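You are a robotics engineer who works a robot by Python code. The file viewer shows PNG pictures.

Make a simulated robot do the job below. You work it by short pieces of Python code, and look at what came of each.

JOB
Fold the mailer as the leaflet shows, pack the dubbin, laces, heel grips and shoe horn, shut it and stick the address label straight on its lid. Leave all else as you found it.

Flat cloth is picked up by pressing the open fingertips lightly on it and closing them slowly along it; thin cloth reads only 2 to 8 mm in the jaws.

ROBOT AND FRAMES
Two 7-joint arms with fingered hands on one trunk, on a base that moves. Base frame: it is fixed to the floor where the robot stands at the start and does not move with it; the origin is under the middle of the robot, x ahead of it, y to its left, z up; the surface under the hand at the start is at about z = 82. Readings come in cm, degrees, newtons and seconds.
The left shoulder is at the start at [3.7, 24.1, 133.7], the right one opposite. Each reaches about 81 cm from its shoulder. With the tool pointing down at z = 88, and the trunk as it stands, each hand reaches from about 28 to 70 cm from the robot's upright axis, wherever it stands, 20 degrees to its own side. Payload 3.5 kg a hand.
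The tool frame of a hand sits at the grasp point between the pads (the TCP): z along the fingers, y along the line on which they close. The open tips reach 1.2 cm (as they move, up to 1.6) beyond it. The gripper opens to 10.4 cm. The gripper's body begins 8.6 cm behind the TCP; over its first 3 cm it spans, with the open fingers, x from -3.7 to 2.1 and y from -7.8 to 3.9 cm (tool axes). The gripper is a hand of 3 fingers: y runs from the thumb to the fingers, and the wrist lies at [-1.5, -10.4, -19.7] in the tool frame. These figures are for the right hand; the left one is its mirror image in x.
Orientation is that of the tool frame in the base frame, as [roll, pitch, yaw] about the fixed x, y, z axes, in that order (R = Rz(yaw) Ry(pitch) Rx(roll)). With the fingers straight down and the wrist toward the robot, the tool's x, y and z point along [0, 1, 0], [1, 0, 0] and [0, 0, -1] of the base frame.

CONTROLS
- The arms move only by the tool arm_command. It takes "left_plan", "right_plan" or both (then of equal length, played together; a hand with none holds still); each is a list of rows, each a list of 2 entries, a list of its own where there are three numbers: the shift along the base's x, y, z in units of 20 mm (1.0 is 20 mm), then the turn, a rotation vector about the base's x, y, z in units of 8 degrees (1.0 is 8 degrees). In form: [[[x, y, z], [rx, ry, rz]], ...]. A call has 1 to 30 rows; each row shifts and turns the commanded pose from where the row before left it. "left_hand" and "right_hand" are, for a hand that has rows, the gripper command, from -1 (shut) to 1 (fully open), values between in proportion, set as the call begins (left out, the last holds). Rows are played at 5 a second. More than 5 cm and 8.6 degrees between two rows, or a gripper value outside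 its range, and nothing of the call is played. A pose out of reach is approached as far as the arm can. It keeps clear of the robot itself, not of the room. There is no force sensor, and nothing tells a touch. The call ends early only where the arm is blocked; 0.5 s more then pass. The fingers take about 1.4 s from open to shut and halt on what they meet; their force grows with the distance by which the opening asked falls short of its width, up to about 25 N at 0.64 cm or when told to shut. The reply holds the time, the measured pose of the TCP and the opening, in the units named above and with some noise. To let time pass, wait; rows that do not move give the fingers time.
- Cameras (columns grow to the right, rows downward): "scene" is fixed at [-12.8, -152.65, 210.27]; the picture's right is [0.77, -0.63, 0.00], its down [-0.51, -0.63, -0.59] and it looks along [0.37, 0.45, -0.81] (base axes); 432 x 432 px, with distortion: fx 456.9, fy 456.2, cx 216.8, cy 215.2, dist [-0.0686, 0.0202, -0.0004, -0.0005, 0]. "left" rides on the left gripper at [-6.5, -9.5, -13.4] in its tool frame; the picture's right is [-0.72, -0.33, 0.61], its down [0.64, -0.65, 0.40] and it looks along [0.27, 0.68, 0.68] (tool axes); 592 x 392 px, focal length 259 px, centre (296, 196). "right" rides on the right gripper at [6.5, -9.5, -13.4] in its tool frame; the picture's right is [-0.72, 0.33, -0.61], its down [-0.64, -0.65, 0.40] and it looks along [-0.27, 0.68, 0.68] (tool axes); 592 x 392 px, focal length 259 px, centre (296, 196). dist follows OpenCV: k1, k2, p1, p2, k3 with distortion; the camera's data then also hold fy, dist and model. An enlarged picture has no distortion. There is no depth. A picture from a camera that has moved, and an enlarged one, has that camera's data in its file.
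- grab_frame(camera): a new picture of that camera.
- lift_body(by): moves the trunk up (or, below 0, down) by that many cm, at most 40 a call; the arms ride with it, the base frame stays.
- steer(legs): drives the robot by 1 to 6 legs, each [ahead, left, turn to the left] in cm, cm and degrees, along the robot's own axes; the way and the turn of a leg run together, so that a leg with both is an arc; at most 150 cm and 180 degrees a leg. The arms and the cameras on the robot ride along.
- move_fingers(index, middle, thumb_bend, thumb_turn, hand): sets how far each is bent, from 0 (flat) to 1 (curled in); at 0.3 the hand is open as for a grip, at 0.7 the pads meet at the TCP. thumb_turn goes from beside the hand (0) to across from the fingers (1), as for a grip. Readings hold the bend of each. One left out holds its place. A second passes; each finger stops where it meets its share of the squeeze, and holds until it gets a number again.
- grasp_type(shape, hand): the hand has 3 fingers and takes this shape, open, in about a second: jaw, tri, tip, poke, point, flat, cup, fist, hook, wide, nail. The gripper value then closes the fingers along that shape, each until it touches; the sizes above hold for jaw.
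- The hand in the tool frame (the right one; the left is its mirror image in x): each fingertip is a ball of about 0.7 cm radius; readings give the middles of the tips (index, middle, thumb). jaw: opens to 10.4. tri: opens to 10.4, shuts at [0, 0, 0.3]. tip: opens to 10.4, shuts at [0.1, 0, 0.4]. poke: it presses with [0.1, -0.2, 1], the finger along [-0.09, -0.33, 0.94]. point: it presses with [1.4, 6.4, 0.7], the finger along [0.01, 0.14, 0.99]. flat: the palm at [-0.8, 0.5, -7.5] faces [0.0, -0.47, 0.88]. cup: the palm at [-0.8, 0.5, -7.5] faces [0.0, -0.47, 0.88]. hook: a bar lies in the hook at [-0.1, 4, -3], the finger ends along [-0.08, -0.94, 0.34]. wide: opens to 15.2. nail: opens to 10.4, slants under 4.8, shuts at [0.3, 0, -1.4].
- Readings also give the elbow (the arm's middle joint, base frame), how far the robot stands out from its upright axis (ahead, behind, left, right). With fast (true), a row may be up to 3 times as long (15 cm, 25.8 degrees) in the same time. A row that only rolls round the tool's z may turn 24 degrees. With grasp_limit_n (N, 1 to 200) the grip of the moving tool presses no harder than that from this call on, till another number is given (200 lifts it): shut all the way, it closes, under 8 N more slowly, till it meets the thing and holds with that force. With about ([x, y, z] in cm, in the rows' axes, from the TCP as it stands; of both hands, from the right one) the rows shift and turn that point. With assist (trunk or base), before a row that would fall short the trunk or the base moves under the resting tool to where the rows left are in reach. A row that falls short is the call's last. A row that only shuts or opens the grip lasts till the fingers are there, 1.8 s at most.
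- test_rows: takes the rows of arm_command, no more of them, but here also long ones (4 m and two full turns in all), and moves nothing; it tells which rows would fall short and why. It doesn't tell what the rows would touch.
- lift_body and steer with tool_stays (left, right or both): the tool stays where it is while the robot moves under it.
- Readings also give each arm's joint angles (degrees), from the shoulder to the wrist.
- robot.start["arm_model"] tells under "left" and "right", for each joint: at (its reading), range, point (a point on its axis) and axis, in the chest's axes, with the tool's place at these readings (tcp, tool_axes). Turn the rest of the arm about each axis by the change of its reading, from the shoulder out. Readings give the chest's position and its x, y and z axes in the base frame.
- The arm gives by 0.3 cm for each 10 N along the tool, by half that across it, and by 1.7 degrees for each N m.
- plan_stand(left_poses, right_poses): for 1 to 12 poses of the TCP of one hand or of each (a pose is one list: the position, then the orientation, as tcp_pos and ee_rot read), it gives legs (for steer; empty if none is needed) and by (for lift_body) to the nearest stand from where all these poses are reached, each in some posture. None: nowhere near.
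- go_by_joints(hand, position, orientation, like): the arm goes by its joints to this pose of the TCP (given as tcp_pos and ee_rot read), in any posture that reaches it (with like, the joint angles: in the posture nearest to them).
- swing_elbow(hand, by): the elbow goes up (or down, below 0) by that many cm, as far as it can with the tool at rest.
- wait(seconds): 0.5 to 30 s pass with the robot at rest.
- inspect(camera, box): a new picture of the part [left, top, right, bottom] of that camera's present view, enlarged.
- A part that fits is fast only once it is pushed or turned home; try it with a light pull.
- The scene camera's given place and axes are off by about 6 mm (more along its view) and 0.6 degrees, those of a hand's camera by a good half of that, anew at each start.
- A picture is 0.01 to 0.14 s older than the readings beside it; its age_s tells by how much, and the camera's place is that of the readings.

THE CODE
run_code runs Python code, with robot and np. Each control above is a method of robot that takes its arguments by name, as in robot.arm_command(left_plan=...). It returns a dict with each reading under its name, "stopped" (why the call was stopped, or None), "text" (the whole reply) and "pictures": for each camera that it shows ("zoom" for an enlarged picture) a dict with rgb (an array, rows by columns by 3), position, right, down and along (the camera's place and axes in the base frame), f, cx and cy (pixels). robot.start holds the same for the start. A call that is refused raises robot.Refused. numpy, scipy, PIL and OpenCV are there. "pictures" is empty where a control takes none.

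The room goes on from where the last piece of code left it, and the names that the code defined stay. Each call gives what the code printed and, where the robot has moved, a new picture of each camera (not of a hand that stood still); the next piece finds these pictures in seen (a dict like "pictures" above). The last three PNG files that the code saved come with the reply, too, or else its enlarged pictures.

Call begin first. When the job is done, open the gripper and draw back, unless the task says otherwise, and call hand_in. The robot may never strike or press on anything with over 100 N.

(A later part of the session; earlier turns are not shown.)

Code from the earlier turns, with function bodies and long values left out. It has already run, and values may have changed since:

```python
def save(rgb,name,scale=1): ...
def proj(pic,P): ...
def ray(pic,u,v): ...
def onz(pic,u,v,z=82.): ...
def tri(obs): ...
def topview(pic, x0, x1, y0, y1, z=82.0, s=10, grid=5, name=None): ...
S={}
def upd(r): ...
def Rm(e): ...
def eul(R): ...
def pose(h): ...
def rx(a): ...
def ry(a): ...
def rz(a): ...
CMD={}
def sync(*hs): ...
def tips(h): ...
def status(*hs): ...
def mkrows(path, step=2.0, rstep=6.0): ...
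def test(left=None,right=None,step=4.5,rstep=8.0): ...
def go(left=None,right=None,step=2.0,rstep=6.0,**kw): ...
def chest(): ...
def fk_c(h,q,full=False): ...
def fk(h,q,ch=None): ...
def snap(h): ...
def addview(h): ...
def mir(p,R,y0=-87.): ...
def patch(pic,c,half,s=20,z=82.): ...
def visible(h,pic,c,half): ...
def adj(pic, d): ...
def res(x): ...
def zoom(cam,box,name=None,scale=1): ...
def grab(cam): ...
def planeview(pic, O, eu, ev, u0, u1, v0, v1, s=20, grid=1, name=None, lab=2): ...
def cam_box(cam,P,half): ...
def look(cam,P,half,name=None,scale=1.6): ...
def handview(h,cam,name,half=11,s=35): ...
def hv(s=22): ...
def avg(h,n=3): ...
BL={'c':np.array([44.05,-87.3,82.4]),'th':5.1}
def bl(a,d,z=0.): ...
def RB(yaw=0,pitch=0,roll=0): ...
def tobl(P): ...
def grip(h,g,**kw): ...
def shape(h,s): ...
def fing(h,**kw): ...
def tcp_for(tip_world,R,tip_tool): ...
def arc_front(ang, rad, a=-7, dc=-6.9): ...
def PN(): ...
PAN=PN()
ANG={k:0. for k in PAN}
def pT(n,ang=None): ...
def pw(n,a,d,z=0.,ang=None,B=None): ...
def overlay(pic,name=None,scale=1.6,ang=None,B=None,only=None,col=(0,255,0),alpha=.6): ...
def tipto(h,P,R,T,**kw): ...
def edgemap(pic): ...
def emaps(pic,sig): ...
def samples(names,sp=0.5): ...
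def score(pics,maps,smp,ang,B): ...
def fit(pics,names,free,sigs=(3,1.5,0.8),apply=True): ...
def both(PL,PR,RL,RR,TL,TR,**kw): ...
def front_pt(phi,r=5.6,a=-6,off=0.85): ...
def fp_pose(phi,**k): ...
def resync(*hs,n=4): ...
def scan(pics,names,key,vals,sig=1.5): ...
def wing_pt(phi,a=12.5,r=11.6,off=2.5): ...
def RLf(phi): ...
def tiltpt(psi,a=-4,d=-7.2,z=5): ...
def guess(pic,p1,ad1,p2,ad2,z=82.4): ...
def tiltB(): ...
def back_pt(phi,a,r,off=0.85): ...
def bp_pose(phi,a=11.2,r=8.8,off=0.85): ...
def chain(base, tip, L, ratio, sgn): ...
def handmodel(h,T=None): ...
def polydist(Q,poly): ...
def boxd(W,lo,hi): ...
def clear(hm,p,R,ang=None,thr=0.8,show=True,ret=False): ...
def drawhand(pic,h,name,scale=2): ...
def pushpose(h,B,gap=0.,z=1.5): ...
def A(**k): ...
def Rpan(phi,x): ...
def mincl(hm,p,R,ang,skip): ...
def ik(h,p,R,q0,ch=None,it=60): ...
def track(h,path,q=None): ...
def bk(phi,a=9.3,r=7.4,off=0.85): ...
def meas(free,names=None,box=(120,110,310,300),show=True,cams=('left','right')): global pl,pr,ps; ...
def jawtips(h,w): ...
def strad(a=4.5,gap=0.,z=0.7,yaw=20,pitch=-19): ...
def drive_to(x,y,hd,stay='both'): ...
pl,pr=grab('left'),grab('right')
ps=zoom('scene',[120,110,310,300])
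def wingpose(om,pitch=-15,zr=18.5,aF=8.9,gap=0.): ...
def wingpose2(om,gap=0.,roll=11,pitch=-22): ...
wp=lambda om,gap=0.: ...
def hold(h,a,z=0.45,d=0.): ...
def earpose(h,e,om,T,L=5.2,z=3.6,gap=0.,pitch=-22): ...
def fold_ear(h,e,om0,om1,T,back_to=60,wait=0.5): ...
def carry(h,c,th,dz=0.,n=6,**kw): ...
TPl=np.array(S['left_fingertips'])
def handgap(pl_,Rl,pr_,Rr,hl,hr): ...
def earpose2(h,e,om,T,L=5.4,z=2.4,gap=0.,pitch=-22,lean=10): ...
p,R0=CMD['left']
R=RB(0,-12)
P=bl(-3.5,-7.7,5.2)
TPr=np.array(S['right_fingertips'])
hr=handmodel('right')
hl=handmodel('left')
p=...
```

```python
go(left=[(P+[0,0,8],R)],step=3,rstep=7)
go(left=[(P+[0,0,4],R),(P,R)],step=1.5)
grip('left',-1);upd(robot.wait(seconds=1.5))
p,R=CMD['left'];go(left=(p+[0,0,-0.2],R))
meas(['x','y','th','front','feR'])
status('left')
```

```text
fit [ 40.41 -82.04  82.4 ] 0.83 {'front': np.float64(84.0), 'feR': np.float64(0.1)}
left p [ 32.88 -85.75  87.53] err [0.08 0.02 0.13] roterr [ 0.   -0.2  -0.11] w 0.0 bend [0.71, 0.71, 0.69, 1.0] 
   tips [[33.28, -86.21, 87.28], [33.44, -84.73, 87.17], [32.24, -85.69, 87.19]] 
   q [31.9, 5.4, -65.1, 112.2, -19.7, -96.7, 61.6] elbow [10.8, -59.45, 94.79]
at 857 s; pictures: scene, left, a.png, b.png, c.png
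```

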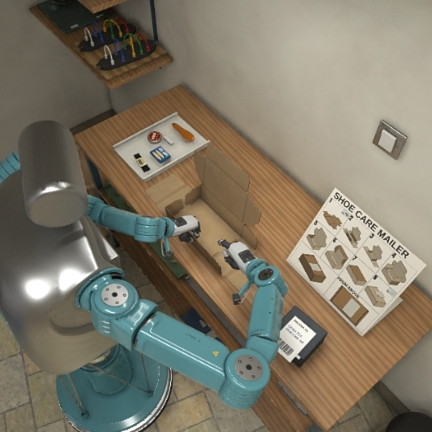

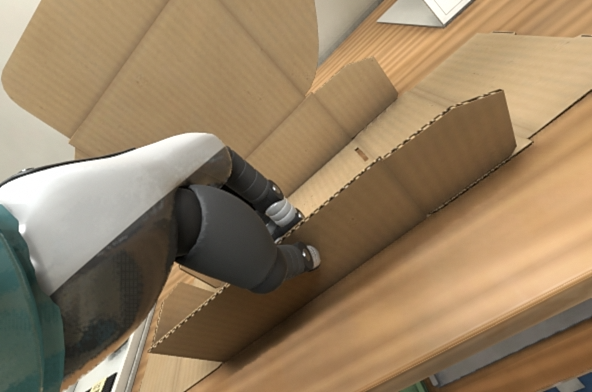

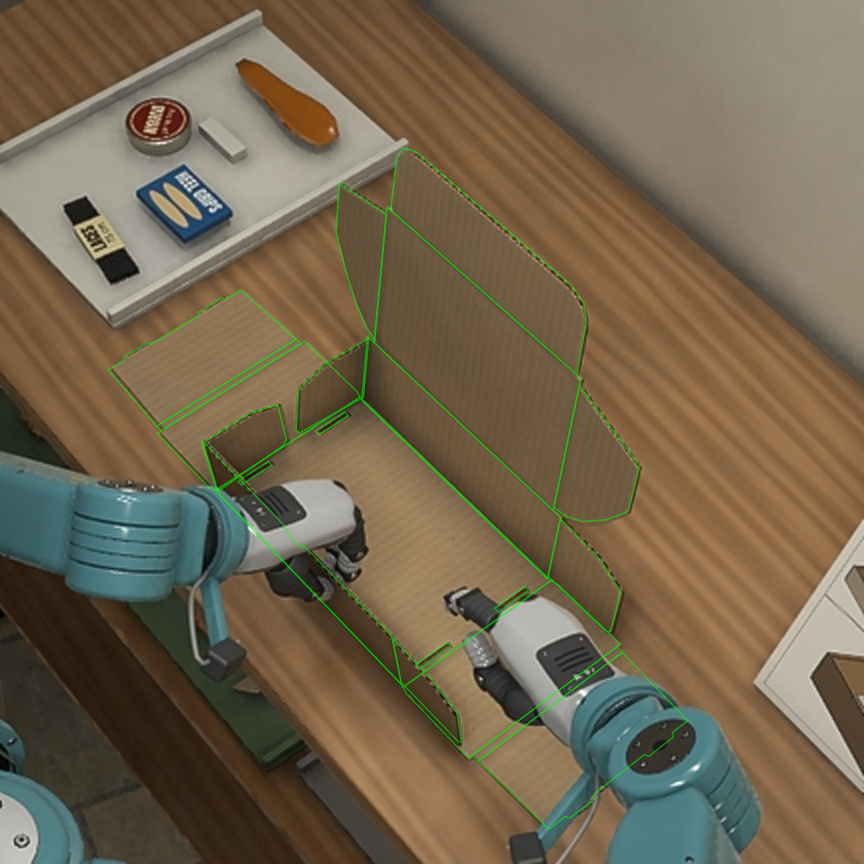

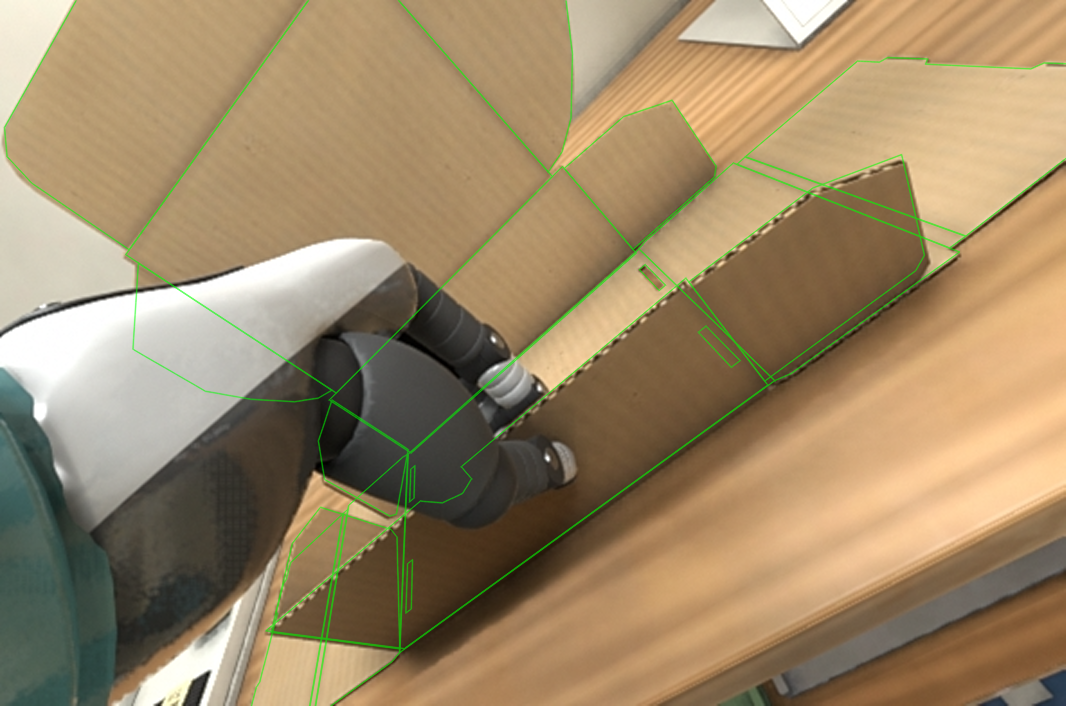

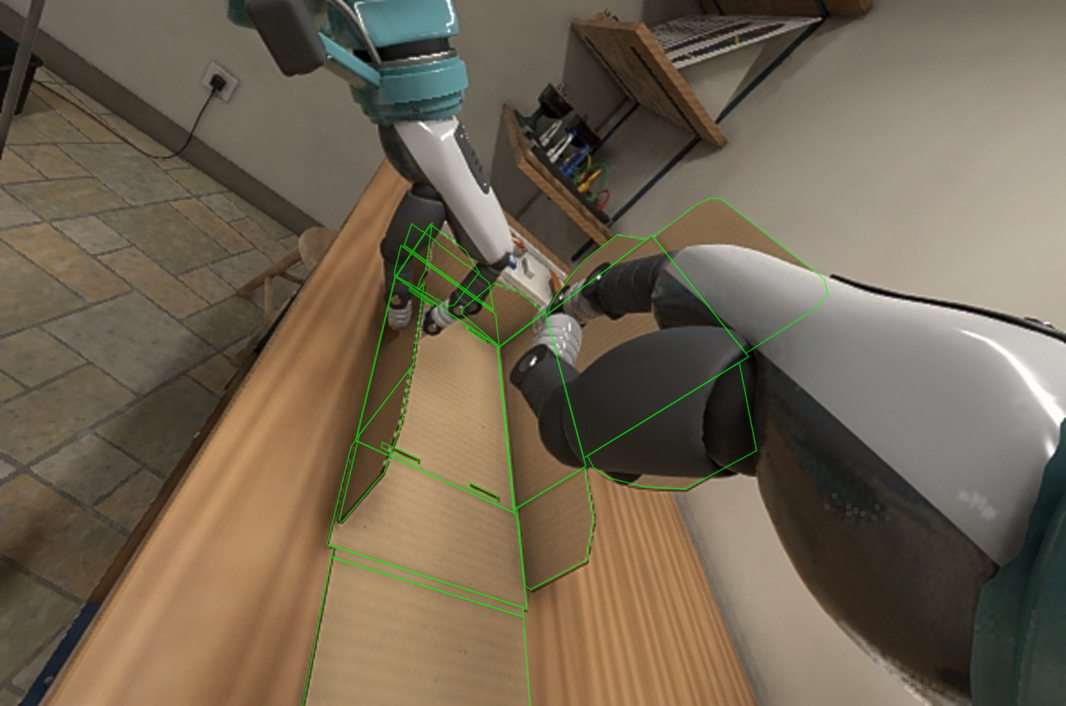

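```python
TPr=np.array([[1.38,6.25,0],[-1.0,-0.7,-5.7],[1.7,3.1,-2.73]])
p,R=earpose2('right','feR',0,TPr,gap=1.0)
for q in [p+[-1,-1,8],p+[-1,-1,1],p]: print(clear(hr,q,R,thr=3))
go(right=[(p+[-1,-1,9],R),(p+[-1,-1,1],R),(p,R)],step=1.5)
go(right=[earpose2('right','feR',o,TPr) for o in np.arange(0,57,8.)],step=.7,rstep=3)
ANG['feR']=56
meas(['x','y','th','front','feR'],show=False)
overlay(pl,'b.png',1.8)
ok=abs(ANG['feR']-56)<7 and abs(BL['th']-0.8)<2
if ok:
    go(right=[earpose2('right','feR',o,TPr) for o in list(np.arange(64,123,8.))+[123]],step=.8,rstep=3)
    upd(robot.wait(seconds=.5));pic=grab('left');save(pic['rgb'],'d.png',1.5)
    go(right=[earpose2('right','feR',o,TPr) for o in np.arange(116,65,-8.)],step=1.2,rstep=5)
    p,R=CMD['right'];go(right=(p+[0,-3,9],R))
    ANG['feR']=88
    meas(['x','y','th','front','feR'],show=False);overlay(pl,'c.png',1.8)
```

```text
feR-itip:1.79 feR-i2:1.84 feR-i1:2.03 TABLE-t2:2.39 TABLE-t1:2.5 TABLE-itip:2.63
feR-itip:0.88 feR-i2:0.94 feR-i1:1.08 TABLE-t2:1.39 TABLE-t1:1.5 TABLE-itip:1.63 feR-i0:1.84 soR-itip:2.05 TABLE-i2:2.17
fit [ 39.85 -79.75  82.4 ] 1.18 {'front': np.float64(86.3), 'feR': np.float64(44.0)}
at 864 s; pictures: scene, right, b.png
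```

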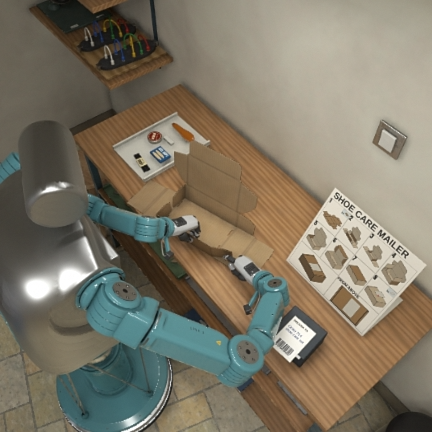

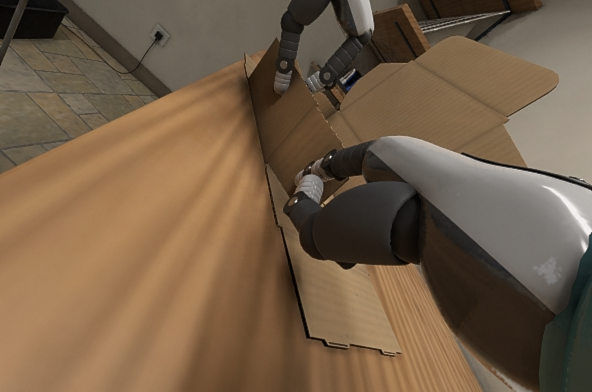

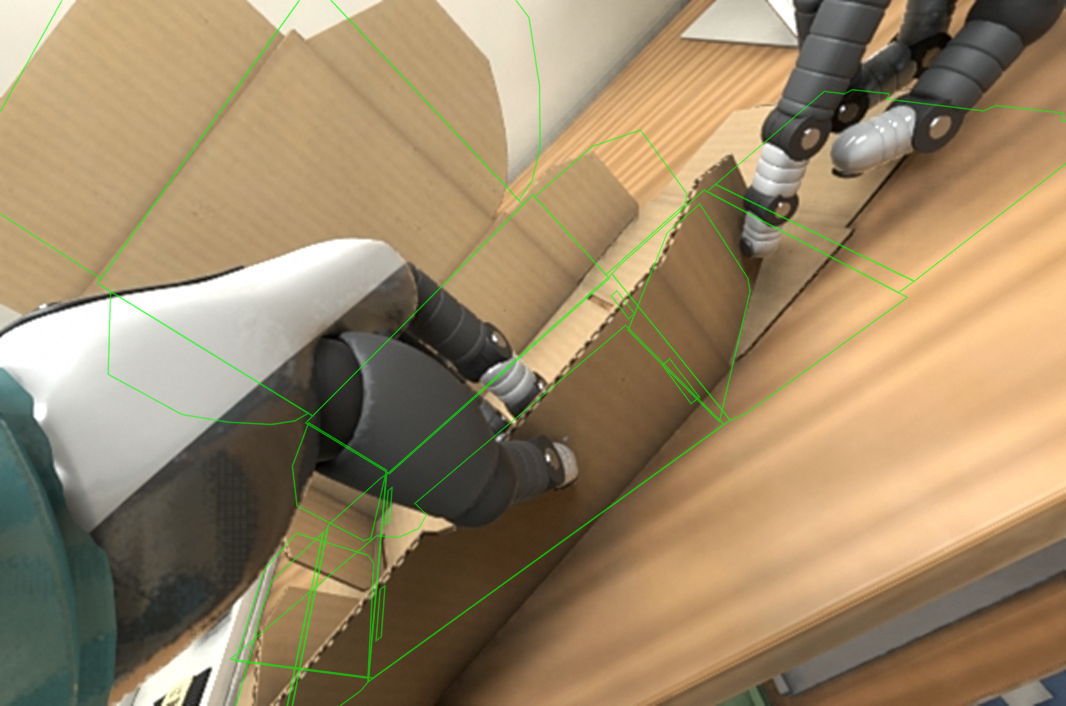

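```python
status()
def regrid(piv,ths,sh=(0,),pics=None,names=None,sig=2.5):
    pics=pics or [ps,pl,pr];smp=samples(names or list(PAN));maps=[emaps(p,sig) for p in pics];out=[]
    c0=BL['c'].copy();t0=BL['th']
    for th in ths:
        for dx in sh:
            for dy in sh:
                c=piv+rz(th-t0)@(c0-piv)+[dx,dy,0];c[2]=82.4
                out.append((score(pics,maps,smp,ANG,{'c':c,'th':th}),th,c))
    out.sort(key=lambda o:-o[0]);print([(round(o[0],1),o[1],o[2].round(1)) for o in out[:3]])
    BL['c']=out[0][2];BL['th']=out[0][1]
BL['c']=np.array([40.41,-82.04,82.4]);BL['th']=0.83;ANG['front']=84;ANG['feR']=20
regrid(CMD['left'][0],np.arange(0,25,1.5),sh=(-1,-.5,0,.5,1))
fit([ps,pl,pr],list(PAN),['x','y','th','front'])
ANG['feR']=scan([ps,pl,pr],['feR'],'feR',np.arange(0,60,2.))
overlay(ps,'a.png',2);overlay(pl,'b.png',1.8);overlay(pr,'c.png',1.8)
```

```text
left p [ 32.95 -85.7   87.48] err [0.15 0.07 0.08] roterr [-0.1  -0.2   0.09] w 0.0 bend [0.7, 0.71, 0.69, 1.0] 
   tips [[33.62, -86.29, 87.21], [33.17, -84.5, 87.23], [32.19, -85.64, 87.14]] 
   q [32.5, 5.6, -65.6, 112.3, -19.3, -97.2, 62.4] elbow [10.86, -59.26, 94.8]
right p [  38.13 -102.63   82.66] err [ 0.11  0.05 -0.17] roterr [ 0.01 -0.17 -0.04] w 0.0 bend [0.28, 1.0, 0.99, 0.87] 
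   tips [[37.5, -96.75, 84.88], [38.41, -105.5, 87.7], [36.42, -100.55, 86.25]] 
   q [55.2, 52.2, -74.8, 80.3, 136.2, -45.9, -96.5] elbow [12.61, -130.18, 108.14]
[(np.float64(2821.5), np.float64(16.5), array([ 39.1, -80.1,  82.4])), (np.float64(2796.5), np.float64(15.0), array([ 39.3, -79.8,  82.4])), (np.float64(2795.3), np.float64(15.0), array([ 39.3, -80.3,  82.4]))]
fit [ 39.34 -80.06  82.4 ] 15.79 {'front': np.float64(81.2)}
feR [(24.0, np.float64(104.2)), (22.0, np.float64(103.3)), (20.0, np.float64(101.4)), (26.0, np.float64(101.4))]
at 864 s; pictures: a.png, b.png, c.png
```

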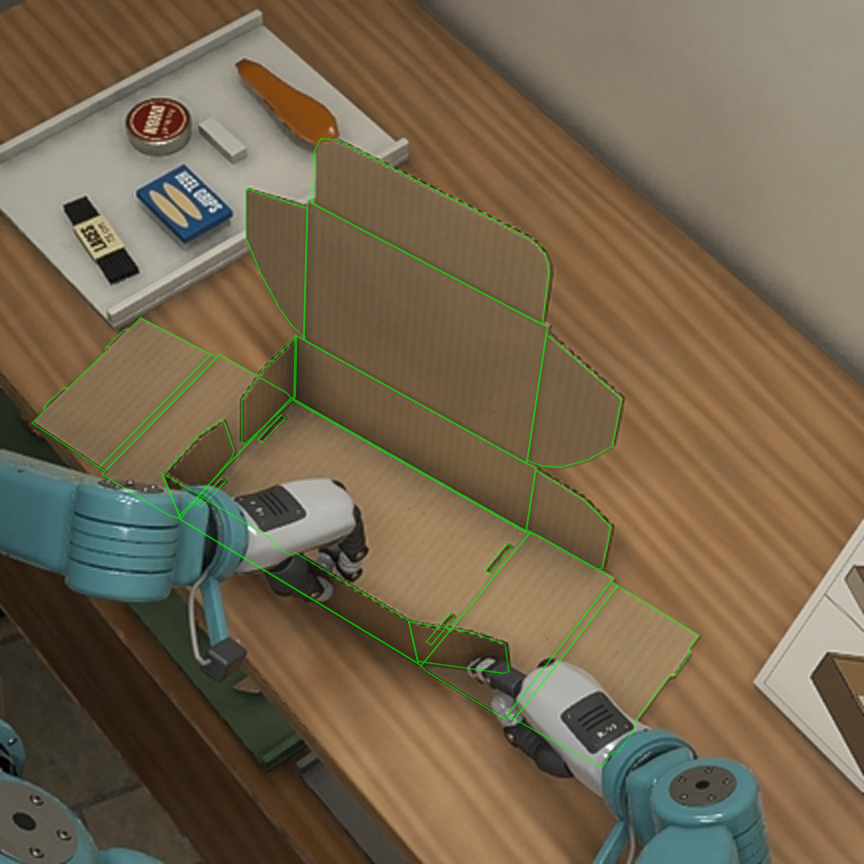

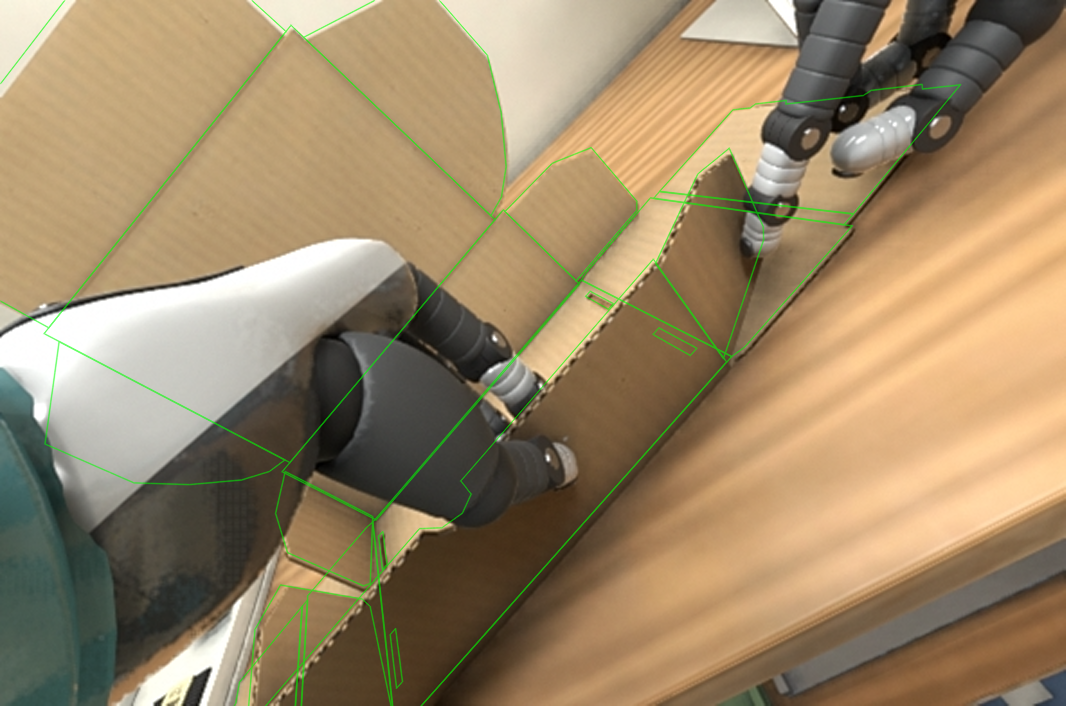

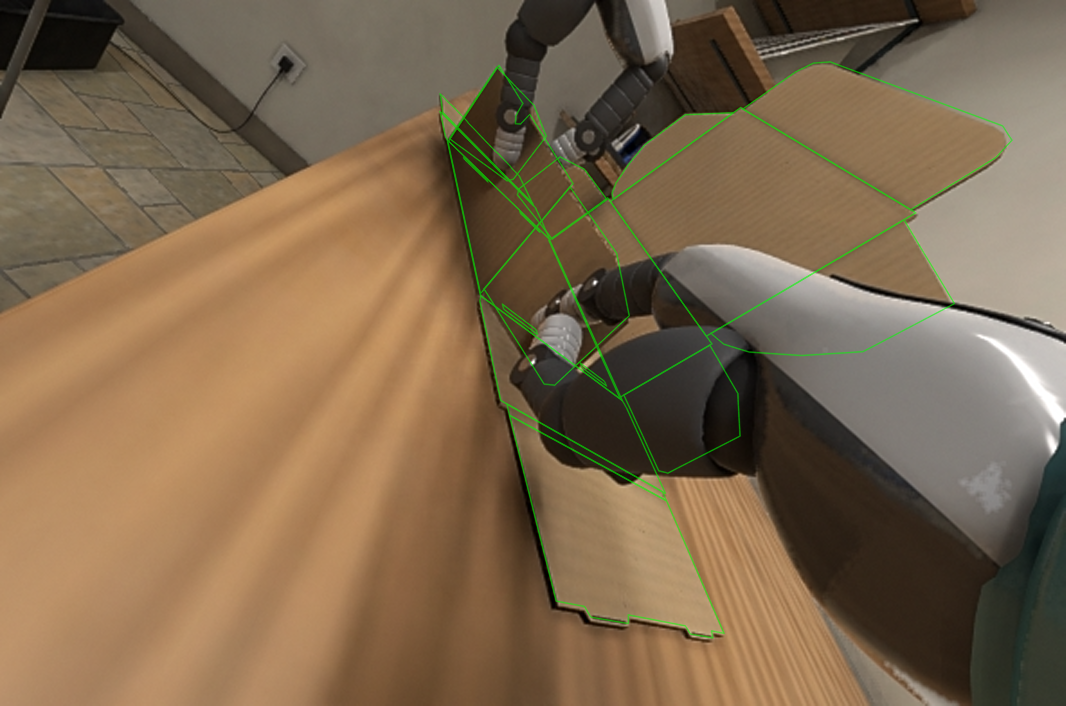

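```python
p,R=CMD['right'];go(right=[(p+[-2.5,-2.5,0.3],R),(p+[-5,-3,9],R)],step=1.2)
grip('left',-0.3);upd(robot.wait(seconds=1))
ANG['front']=83;ANG['feR']=5
meas(['x','y','th','front','feR'],show=False)
R=RB(0,-12);P=pw('front',-5.3,-7.1-5.3,-0.07)
print(test(left=(P,R)))
go(left=(P,R),step=1,rstep=3)
grip('left',-1);upd(robot.wait(seconds=1.5))
carry('left',(39.5,-82.5),0.,dz=0.0)
z0=avg('left',3);print(z0)
p,R=CMD['left'];go(left=(p+[0,0,-0.5],R))
print(avg('left',3))
meas(['x','y','th','front','feR'])
status('left')
```

```text
fit [ 39.49 -80.31  82.4 ] 14.41 {'front': np.float64(80.9), 'feR': np.float64(5.6)}
every row is in reach
left fingertips at the last pose, as now bent (base frame): [[35.8, -87.4, 87.8], [35.4, -85.7, 87.8], [30.8, -88.0, 86.8]]
(array([ 31.52, -87.84,  87.56]), array([[-0.65,  0.43,  0.4 ],
       [ 1.12,  0.23,  0.29],
       [-0.22, -0.79,  0.19]]), array([ 0.2, -0.3,  0.2]))
(array([ 31.46, -87.84,  87.42]), array([[-0.68,  0.27,  0.4 ],
       [ 1.04,  0.21,  0.34],
       [-0.18, -0.86,  0.21]]), array([-0.1, -0.5,  0.3]))
fit [ 38.44 -81.08  82.4 ] 10.61 {'front': np.float64(76.3), 'feR': np.float64(4.5)}
left p [ 31.45 -87.85  87.43] err [-0.11 -0.05  0.37] roterr [-0.1 -0.5  0.3] w 0.01 bend [0.7, 0.71, 0.68, 1.0] 
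   tips [[31.8, -88.53, 87.1], [31.74, -86.75, 87.1], [30.66, -88.03, 87.04]] 
   q [35.9, 3.9, -71.7, 110.6, -18.3, -100.1, 67.8] elbow [12.39, -60.37, 95.86]
at 880 s; pictures: scene, right, left, a.png, b.png, c.png
```

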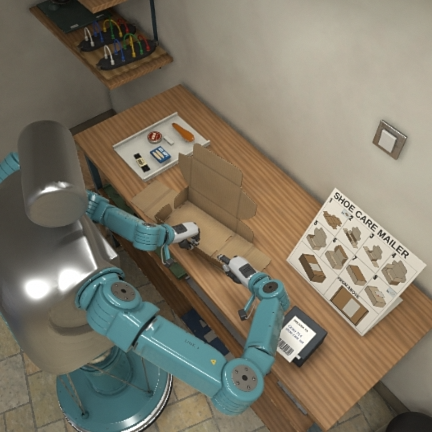

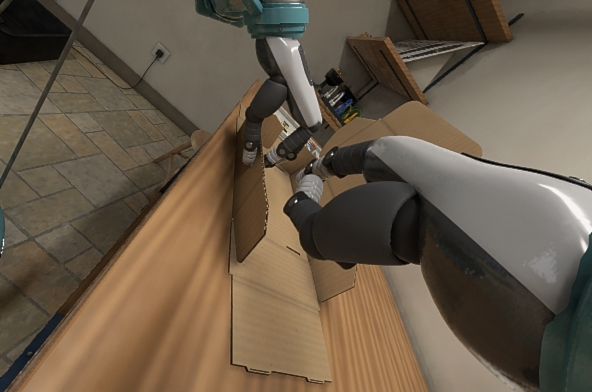

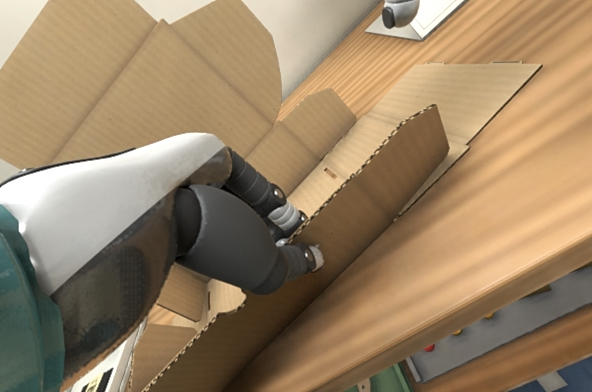

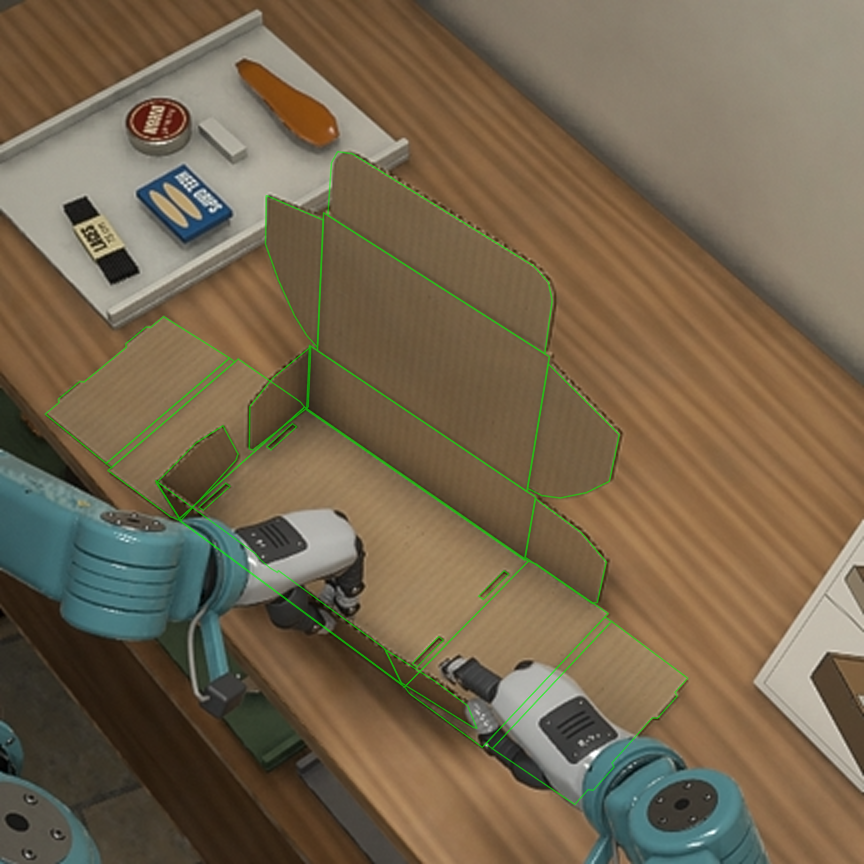

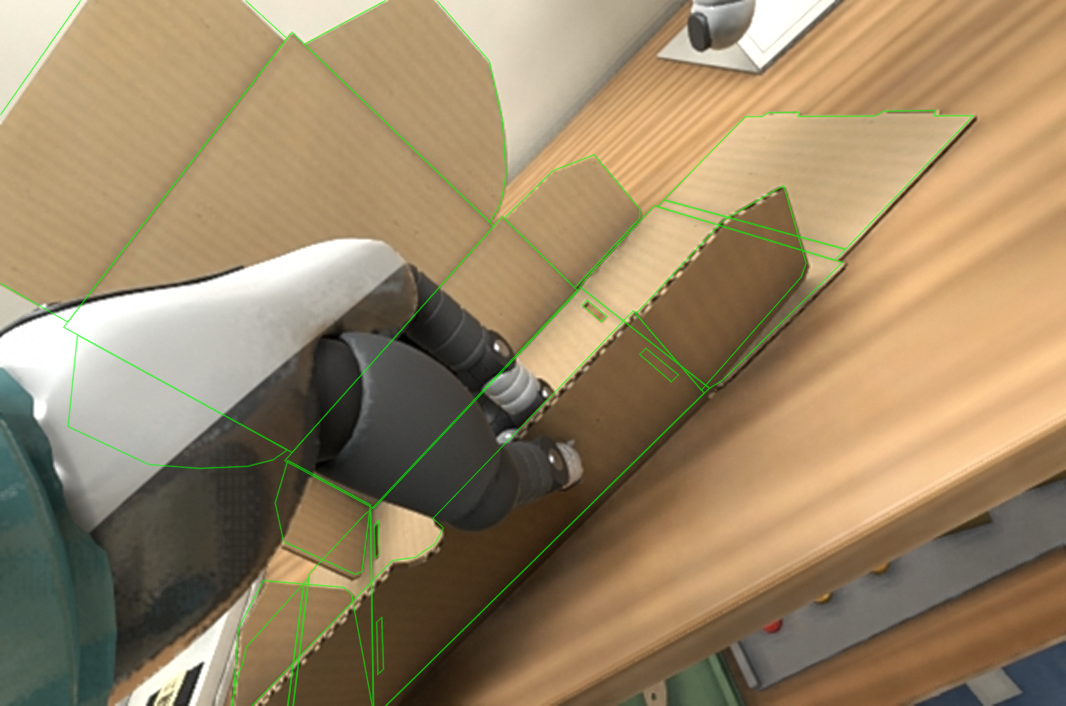

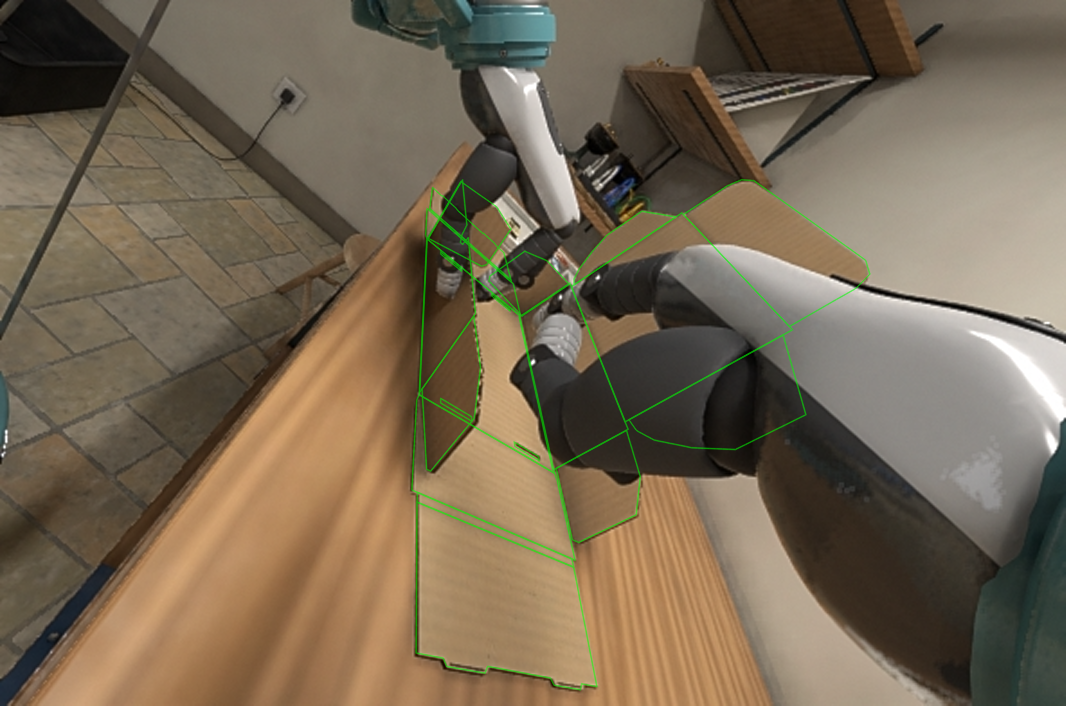

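```python
p,R=CMD['left'];go(left=(p+rz(BL['th'])@[0.9,0,0.12],R),step=.5)
ANG['front']=86
meas(['x','y','th','front','feR'],show=False);overlay(pl,'b.png',1.8)
print(avg('left',2)[0]-CMD['left'][0])
hl=handmodel('left')
for om in [0,30,60,90,110,124]:
    p,R_=earpose2('right','feR',om,TPr)
    print(om,p.round(1),clear(hr,p,R_,A(feR=om),thr=2),handgap(*CMD['left'],p,R_,hl,hr))
print(test(right=[earpose2('right','feR',om,TPr) for om in [0,60,124]]))
```

```text
fit [ 38.47 -81.06  82.4 ] 10.6 {'front': np.float64(85.8), 'feR': np.float64(5.0)}
[-0.14 -0.02  0.48]
0 [  34.6 -104.5   82.3] feR-itip:-0.13 feR-i2:-0.05 feR-i1:0.14 feR-i0:1.1 TABLE-t2:1.52 TABLE-t1:1.63 soR-itip:1.7 TABLE-itip:1.76 (np.float64(9.12), 'itip', 'itip')
30 [  37.7 -103.6   82.6] feR-itip:-0.13 feR-i2:-0.03 feR-i1:0.3 feR-i0:1.5 siR-t2:1.76 soR-itip:1.81 siR-t1:1.89 TABLE-t2:1.91 TABLE-itip:1.96 (np.float64(8.81), 'itip', 'itip')
60 [  39.9 -101.4   82.7] feR-itip:-0.11 feR-i2:0.01 feR-i1:0.45 feR-i0:1.82 soR-itip:1.97 (np.float64(7.83), 'itip', 'itip')
90 [ 40.8 -98.6  82.8] feR-itip:-0.06 feR-i2:0.08 feR-i1:0.6 (np.float64(6.27), 'itip', 'i2')
110 [ 40.6 -96.7  82.8] feR-itip:-0.02 feR-i2:0.13 feR-i1:0.66 (np.float64(4.94), 'itip', 'i2')
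124 [ 40.1 -95.4  82.7] feR-itip:0.01 feR-i2:0.16 feR-i1:0.66 feR-i0:1.9 (np.float64(3.88), 'i2', 'i1')
every row is in reach
right fingertips at the last pose, as now bent (base frame): [[37.8, -89.9, 85.1], [41.6, -98.0, 87.8], [38.2, -93.9, 86.4]]
at 883 s; pictures: scene, left, b.png
```

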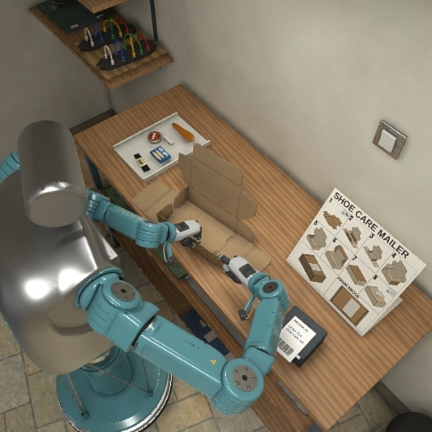

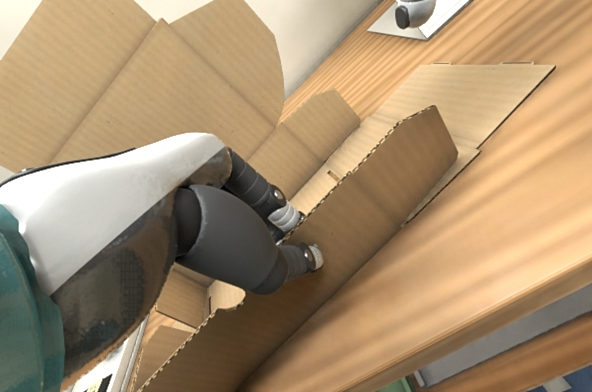

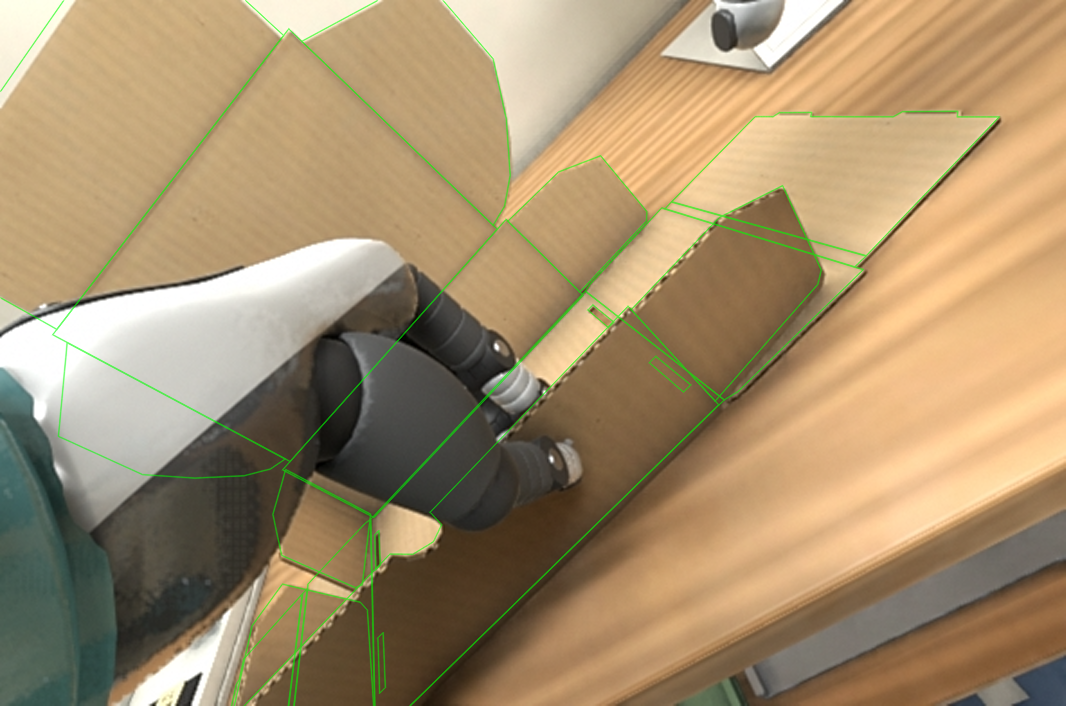

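```python
p,R=earpose2('right','feR',3,TPr,gap=1.0)
go(right=[(p+[-1,-1,9],R),(p+[-1,-1,1],R),(p,R)],step=1.5)
th0=BL['th']
go(right=[earpose2('right','feR',o,TPr) for o in np.arange(0,41,8.)],step=.7,rstep=3)
ANG['feR']=40
meas(['x','y','th','front','feR'],show=False)
overlay(pl,'b.png',1.8)
ok=abs(ANG['feR']-40)<7 and abs(BL['th']-th0)<2
if ok:
    go(right=[earpose2('right','feR',o,TPr) for o in list(np.arange(48,123,8.))+[123]],step=.8,rstep=3)
    upd(robot.wait(seconds=.5));pic=grab('left');save(pic['rgb'],'d.png',1.5)
    go(right=[earpose2('right','feR',o,TPr) for o in np.arange(116,65,-8.)],step=1.2,rstep=5)
    p,R=CMD['right'];go(right=(p+[0,-3,9],R))
    ANG['feR']=88
    meas(['x','y','th','front','feR'],show=False);overlay(pl,'c.png',1.8)
```

```text
fit [ 38.48 -81.05  82.4 ] 10.5 {'front': np.float64(87.5), 'feR': np.float64(41.4)}
fit [ 38.47 -81.12  82.4 ] 10.63 {'front': np.float64(86.1), 'feR': np.float64(81.7)}
at 896 s; pictures: scene, right, b.png, d.png, c.png
```

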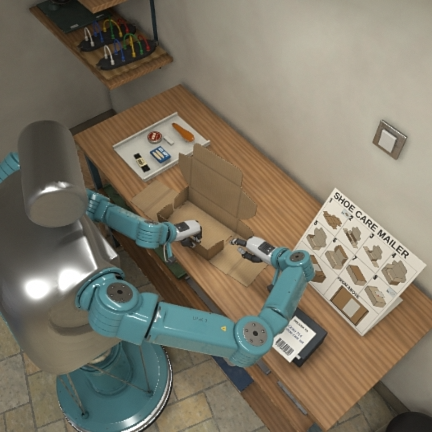

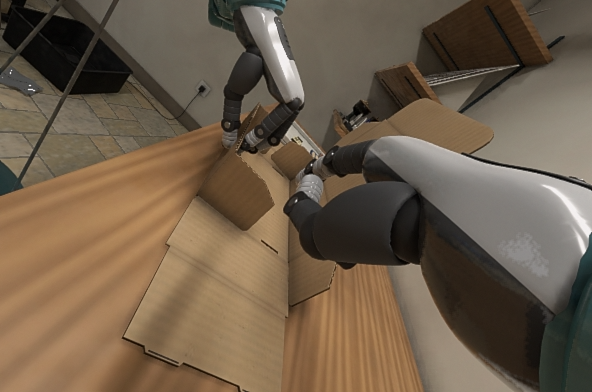

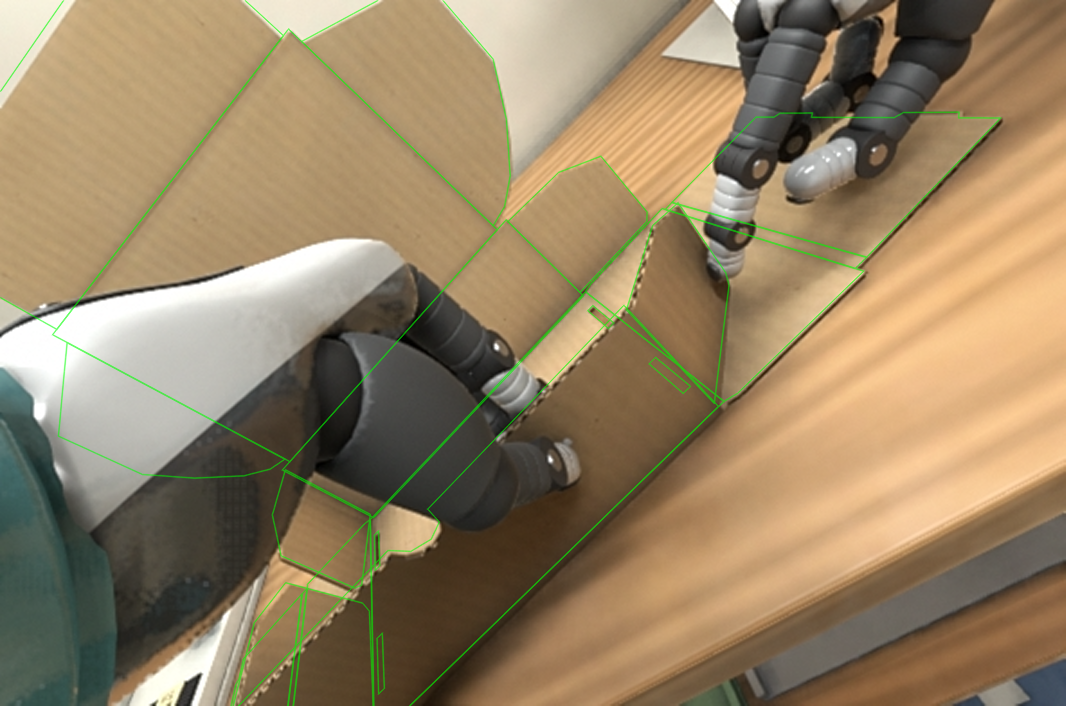

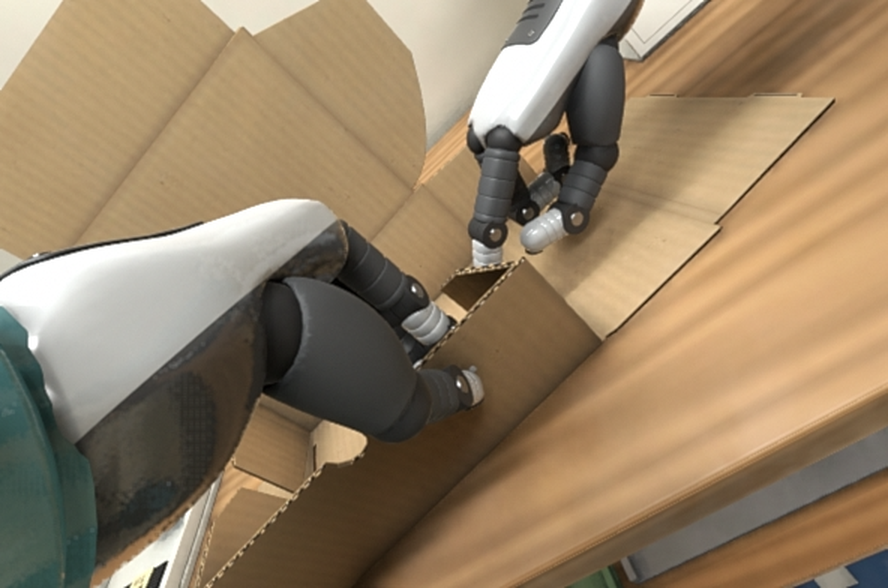

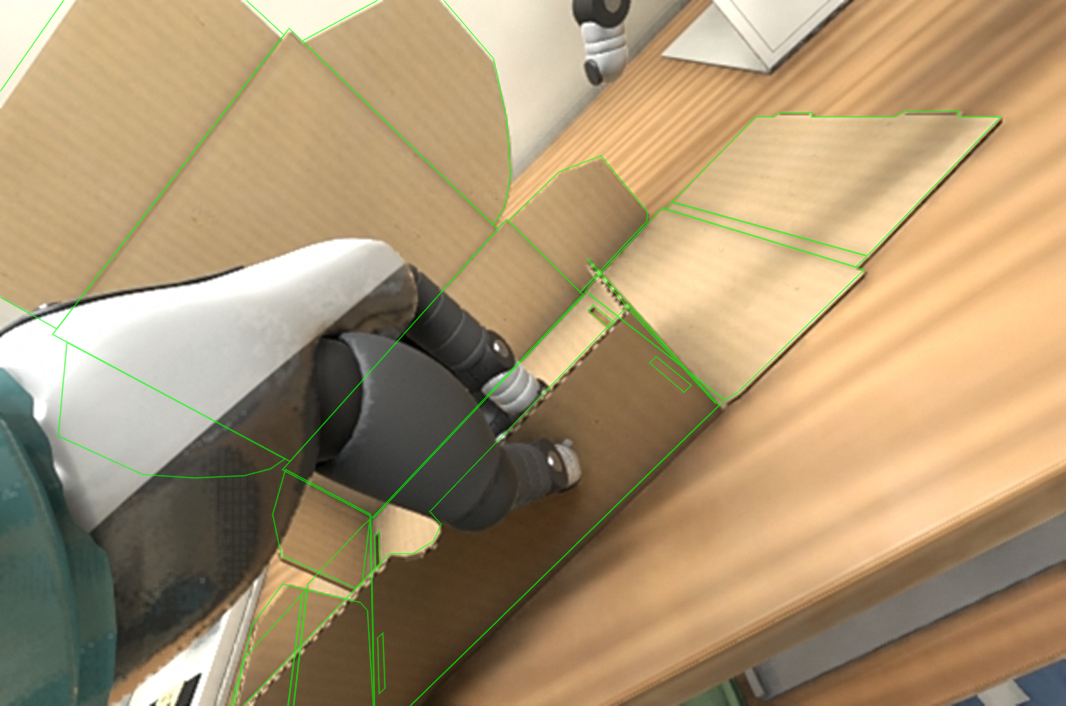

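```python
go(right=[earpose2('right','feR',o,TPr,gap=g) for o,g in [(78,1.5),(78,0.3)]],step=1.5)
go(right=[earpose2('right','feR',o,TPr) for o in list(np.arange(88,126,8.))+[126]],step=.8,rstep=3)
upd(robot.wait(seconds=.5))
go(right=[earpose2('right','feR',o,TPr) for o in np.arange(118,65,-8.)],step=1.2,rstep=5)
p,R=CMD['right'];go(right=(p+[-3,-3,10],R))
p,R=CMD['left'];go(left=(p+[0,0,0.45],R))
carry('left',(38.5,-81.5),-6.,dz=0.1)
meas(['x','y','th','front','feR'])
status('left')
```

```text
fit [ 38.64 -82.07  82.4 ] -8.11 {'front': np.float64(95.0), 'feR': np.float64(85.5)}
left p [ 30.84 -86.03  87.71] err [-0.02 -0.01  0.08] roterr [ 0.19 -0.06  0.23] w 0.01 bend [0.71, 0.7, 0.68, 1.0] 
   tips [[30.75, -86.62, 87.43], [31.7, -85.13, 87.39], [29.93, -85.72, 87.16]] 
   q [37.5, 15.1, -71.0, 119.8, -7.2, -88.5, 58.7] elbow [12.85, -54.47, 96.43]
at 908 s; pictures: scene, right, left, a.png, b.png, c.png
```

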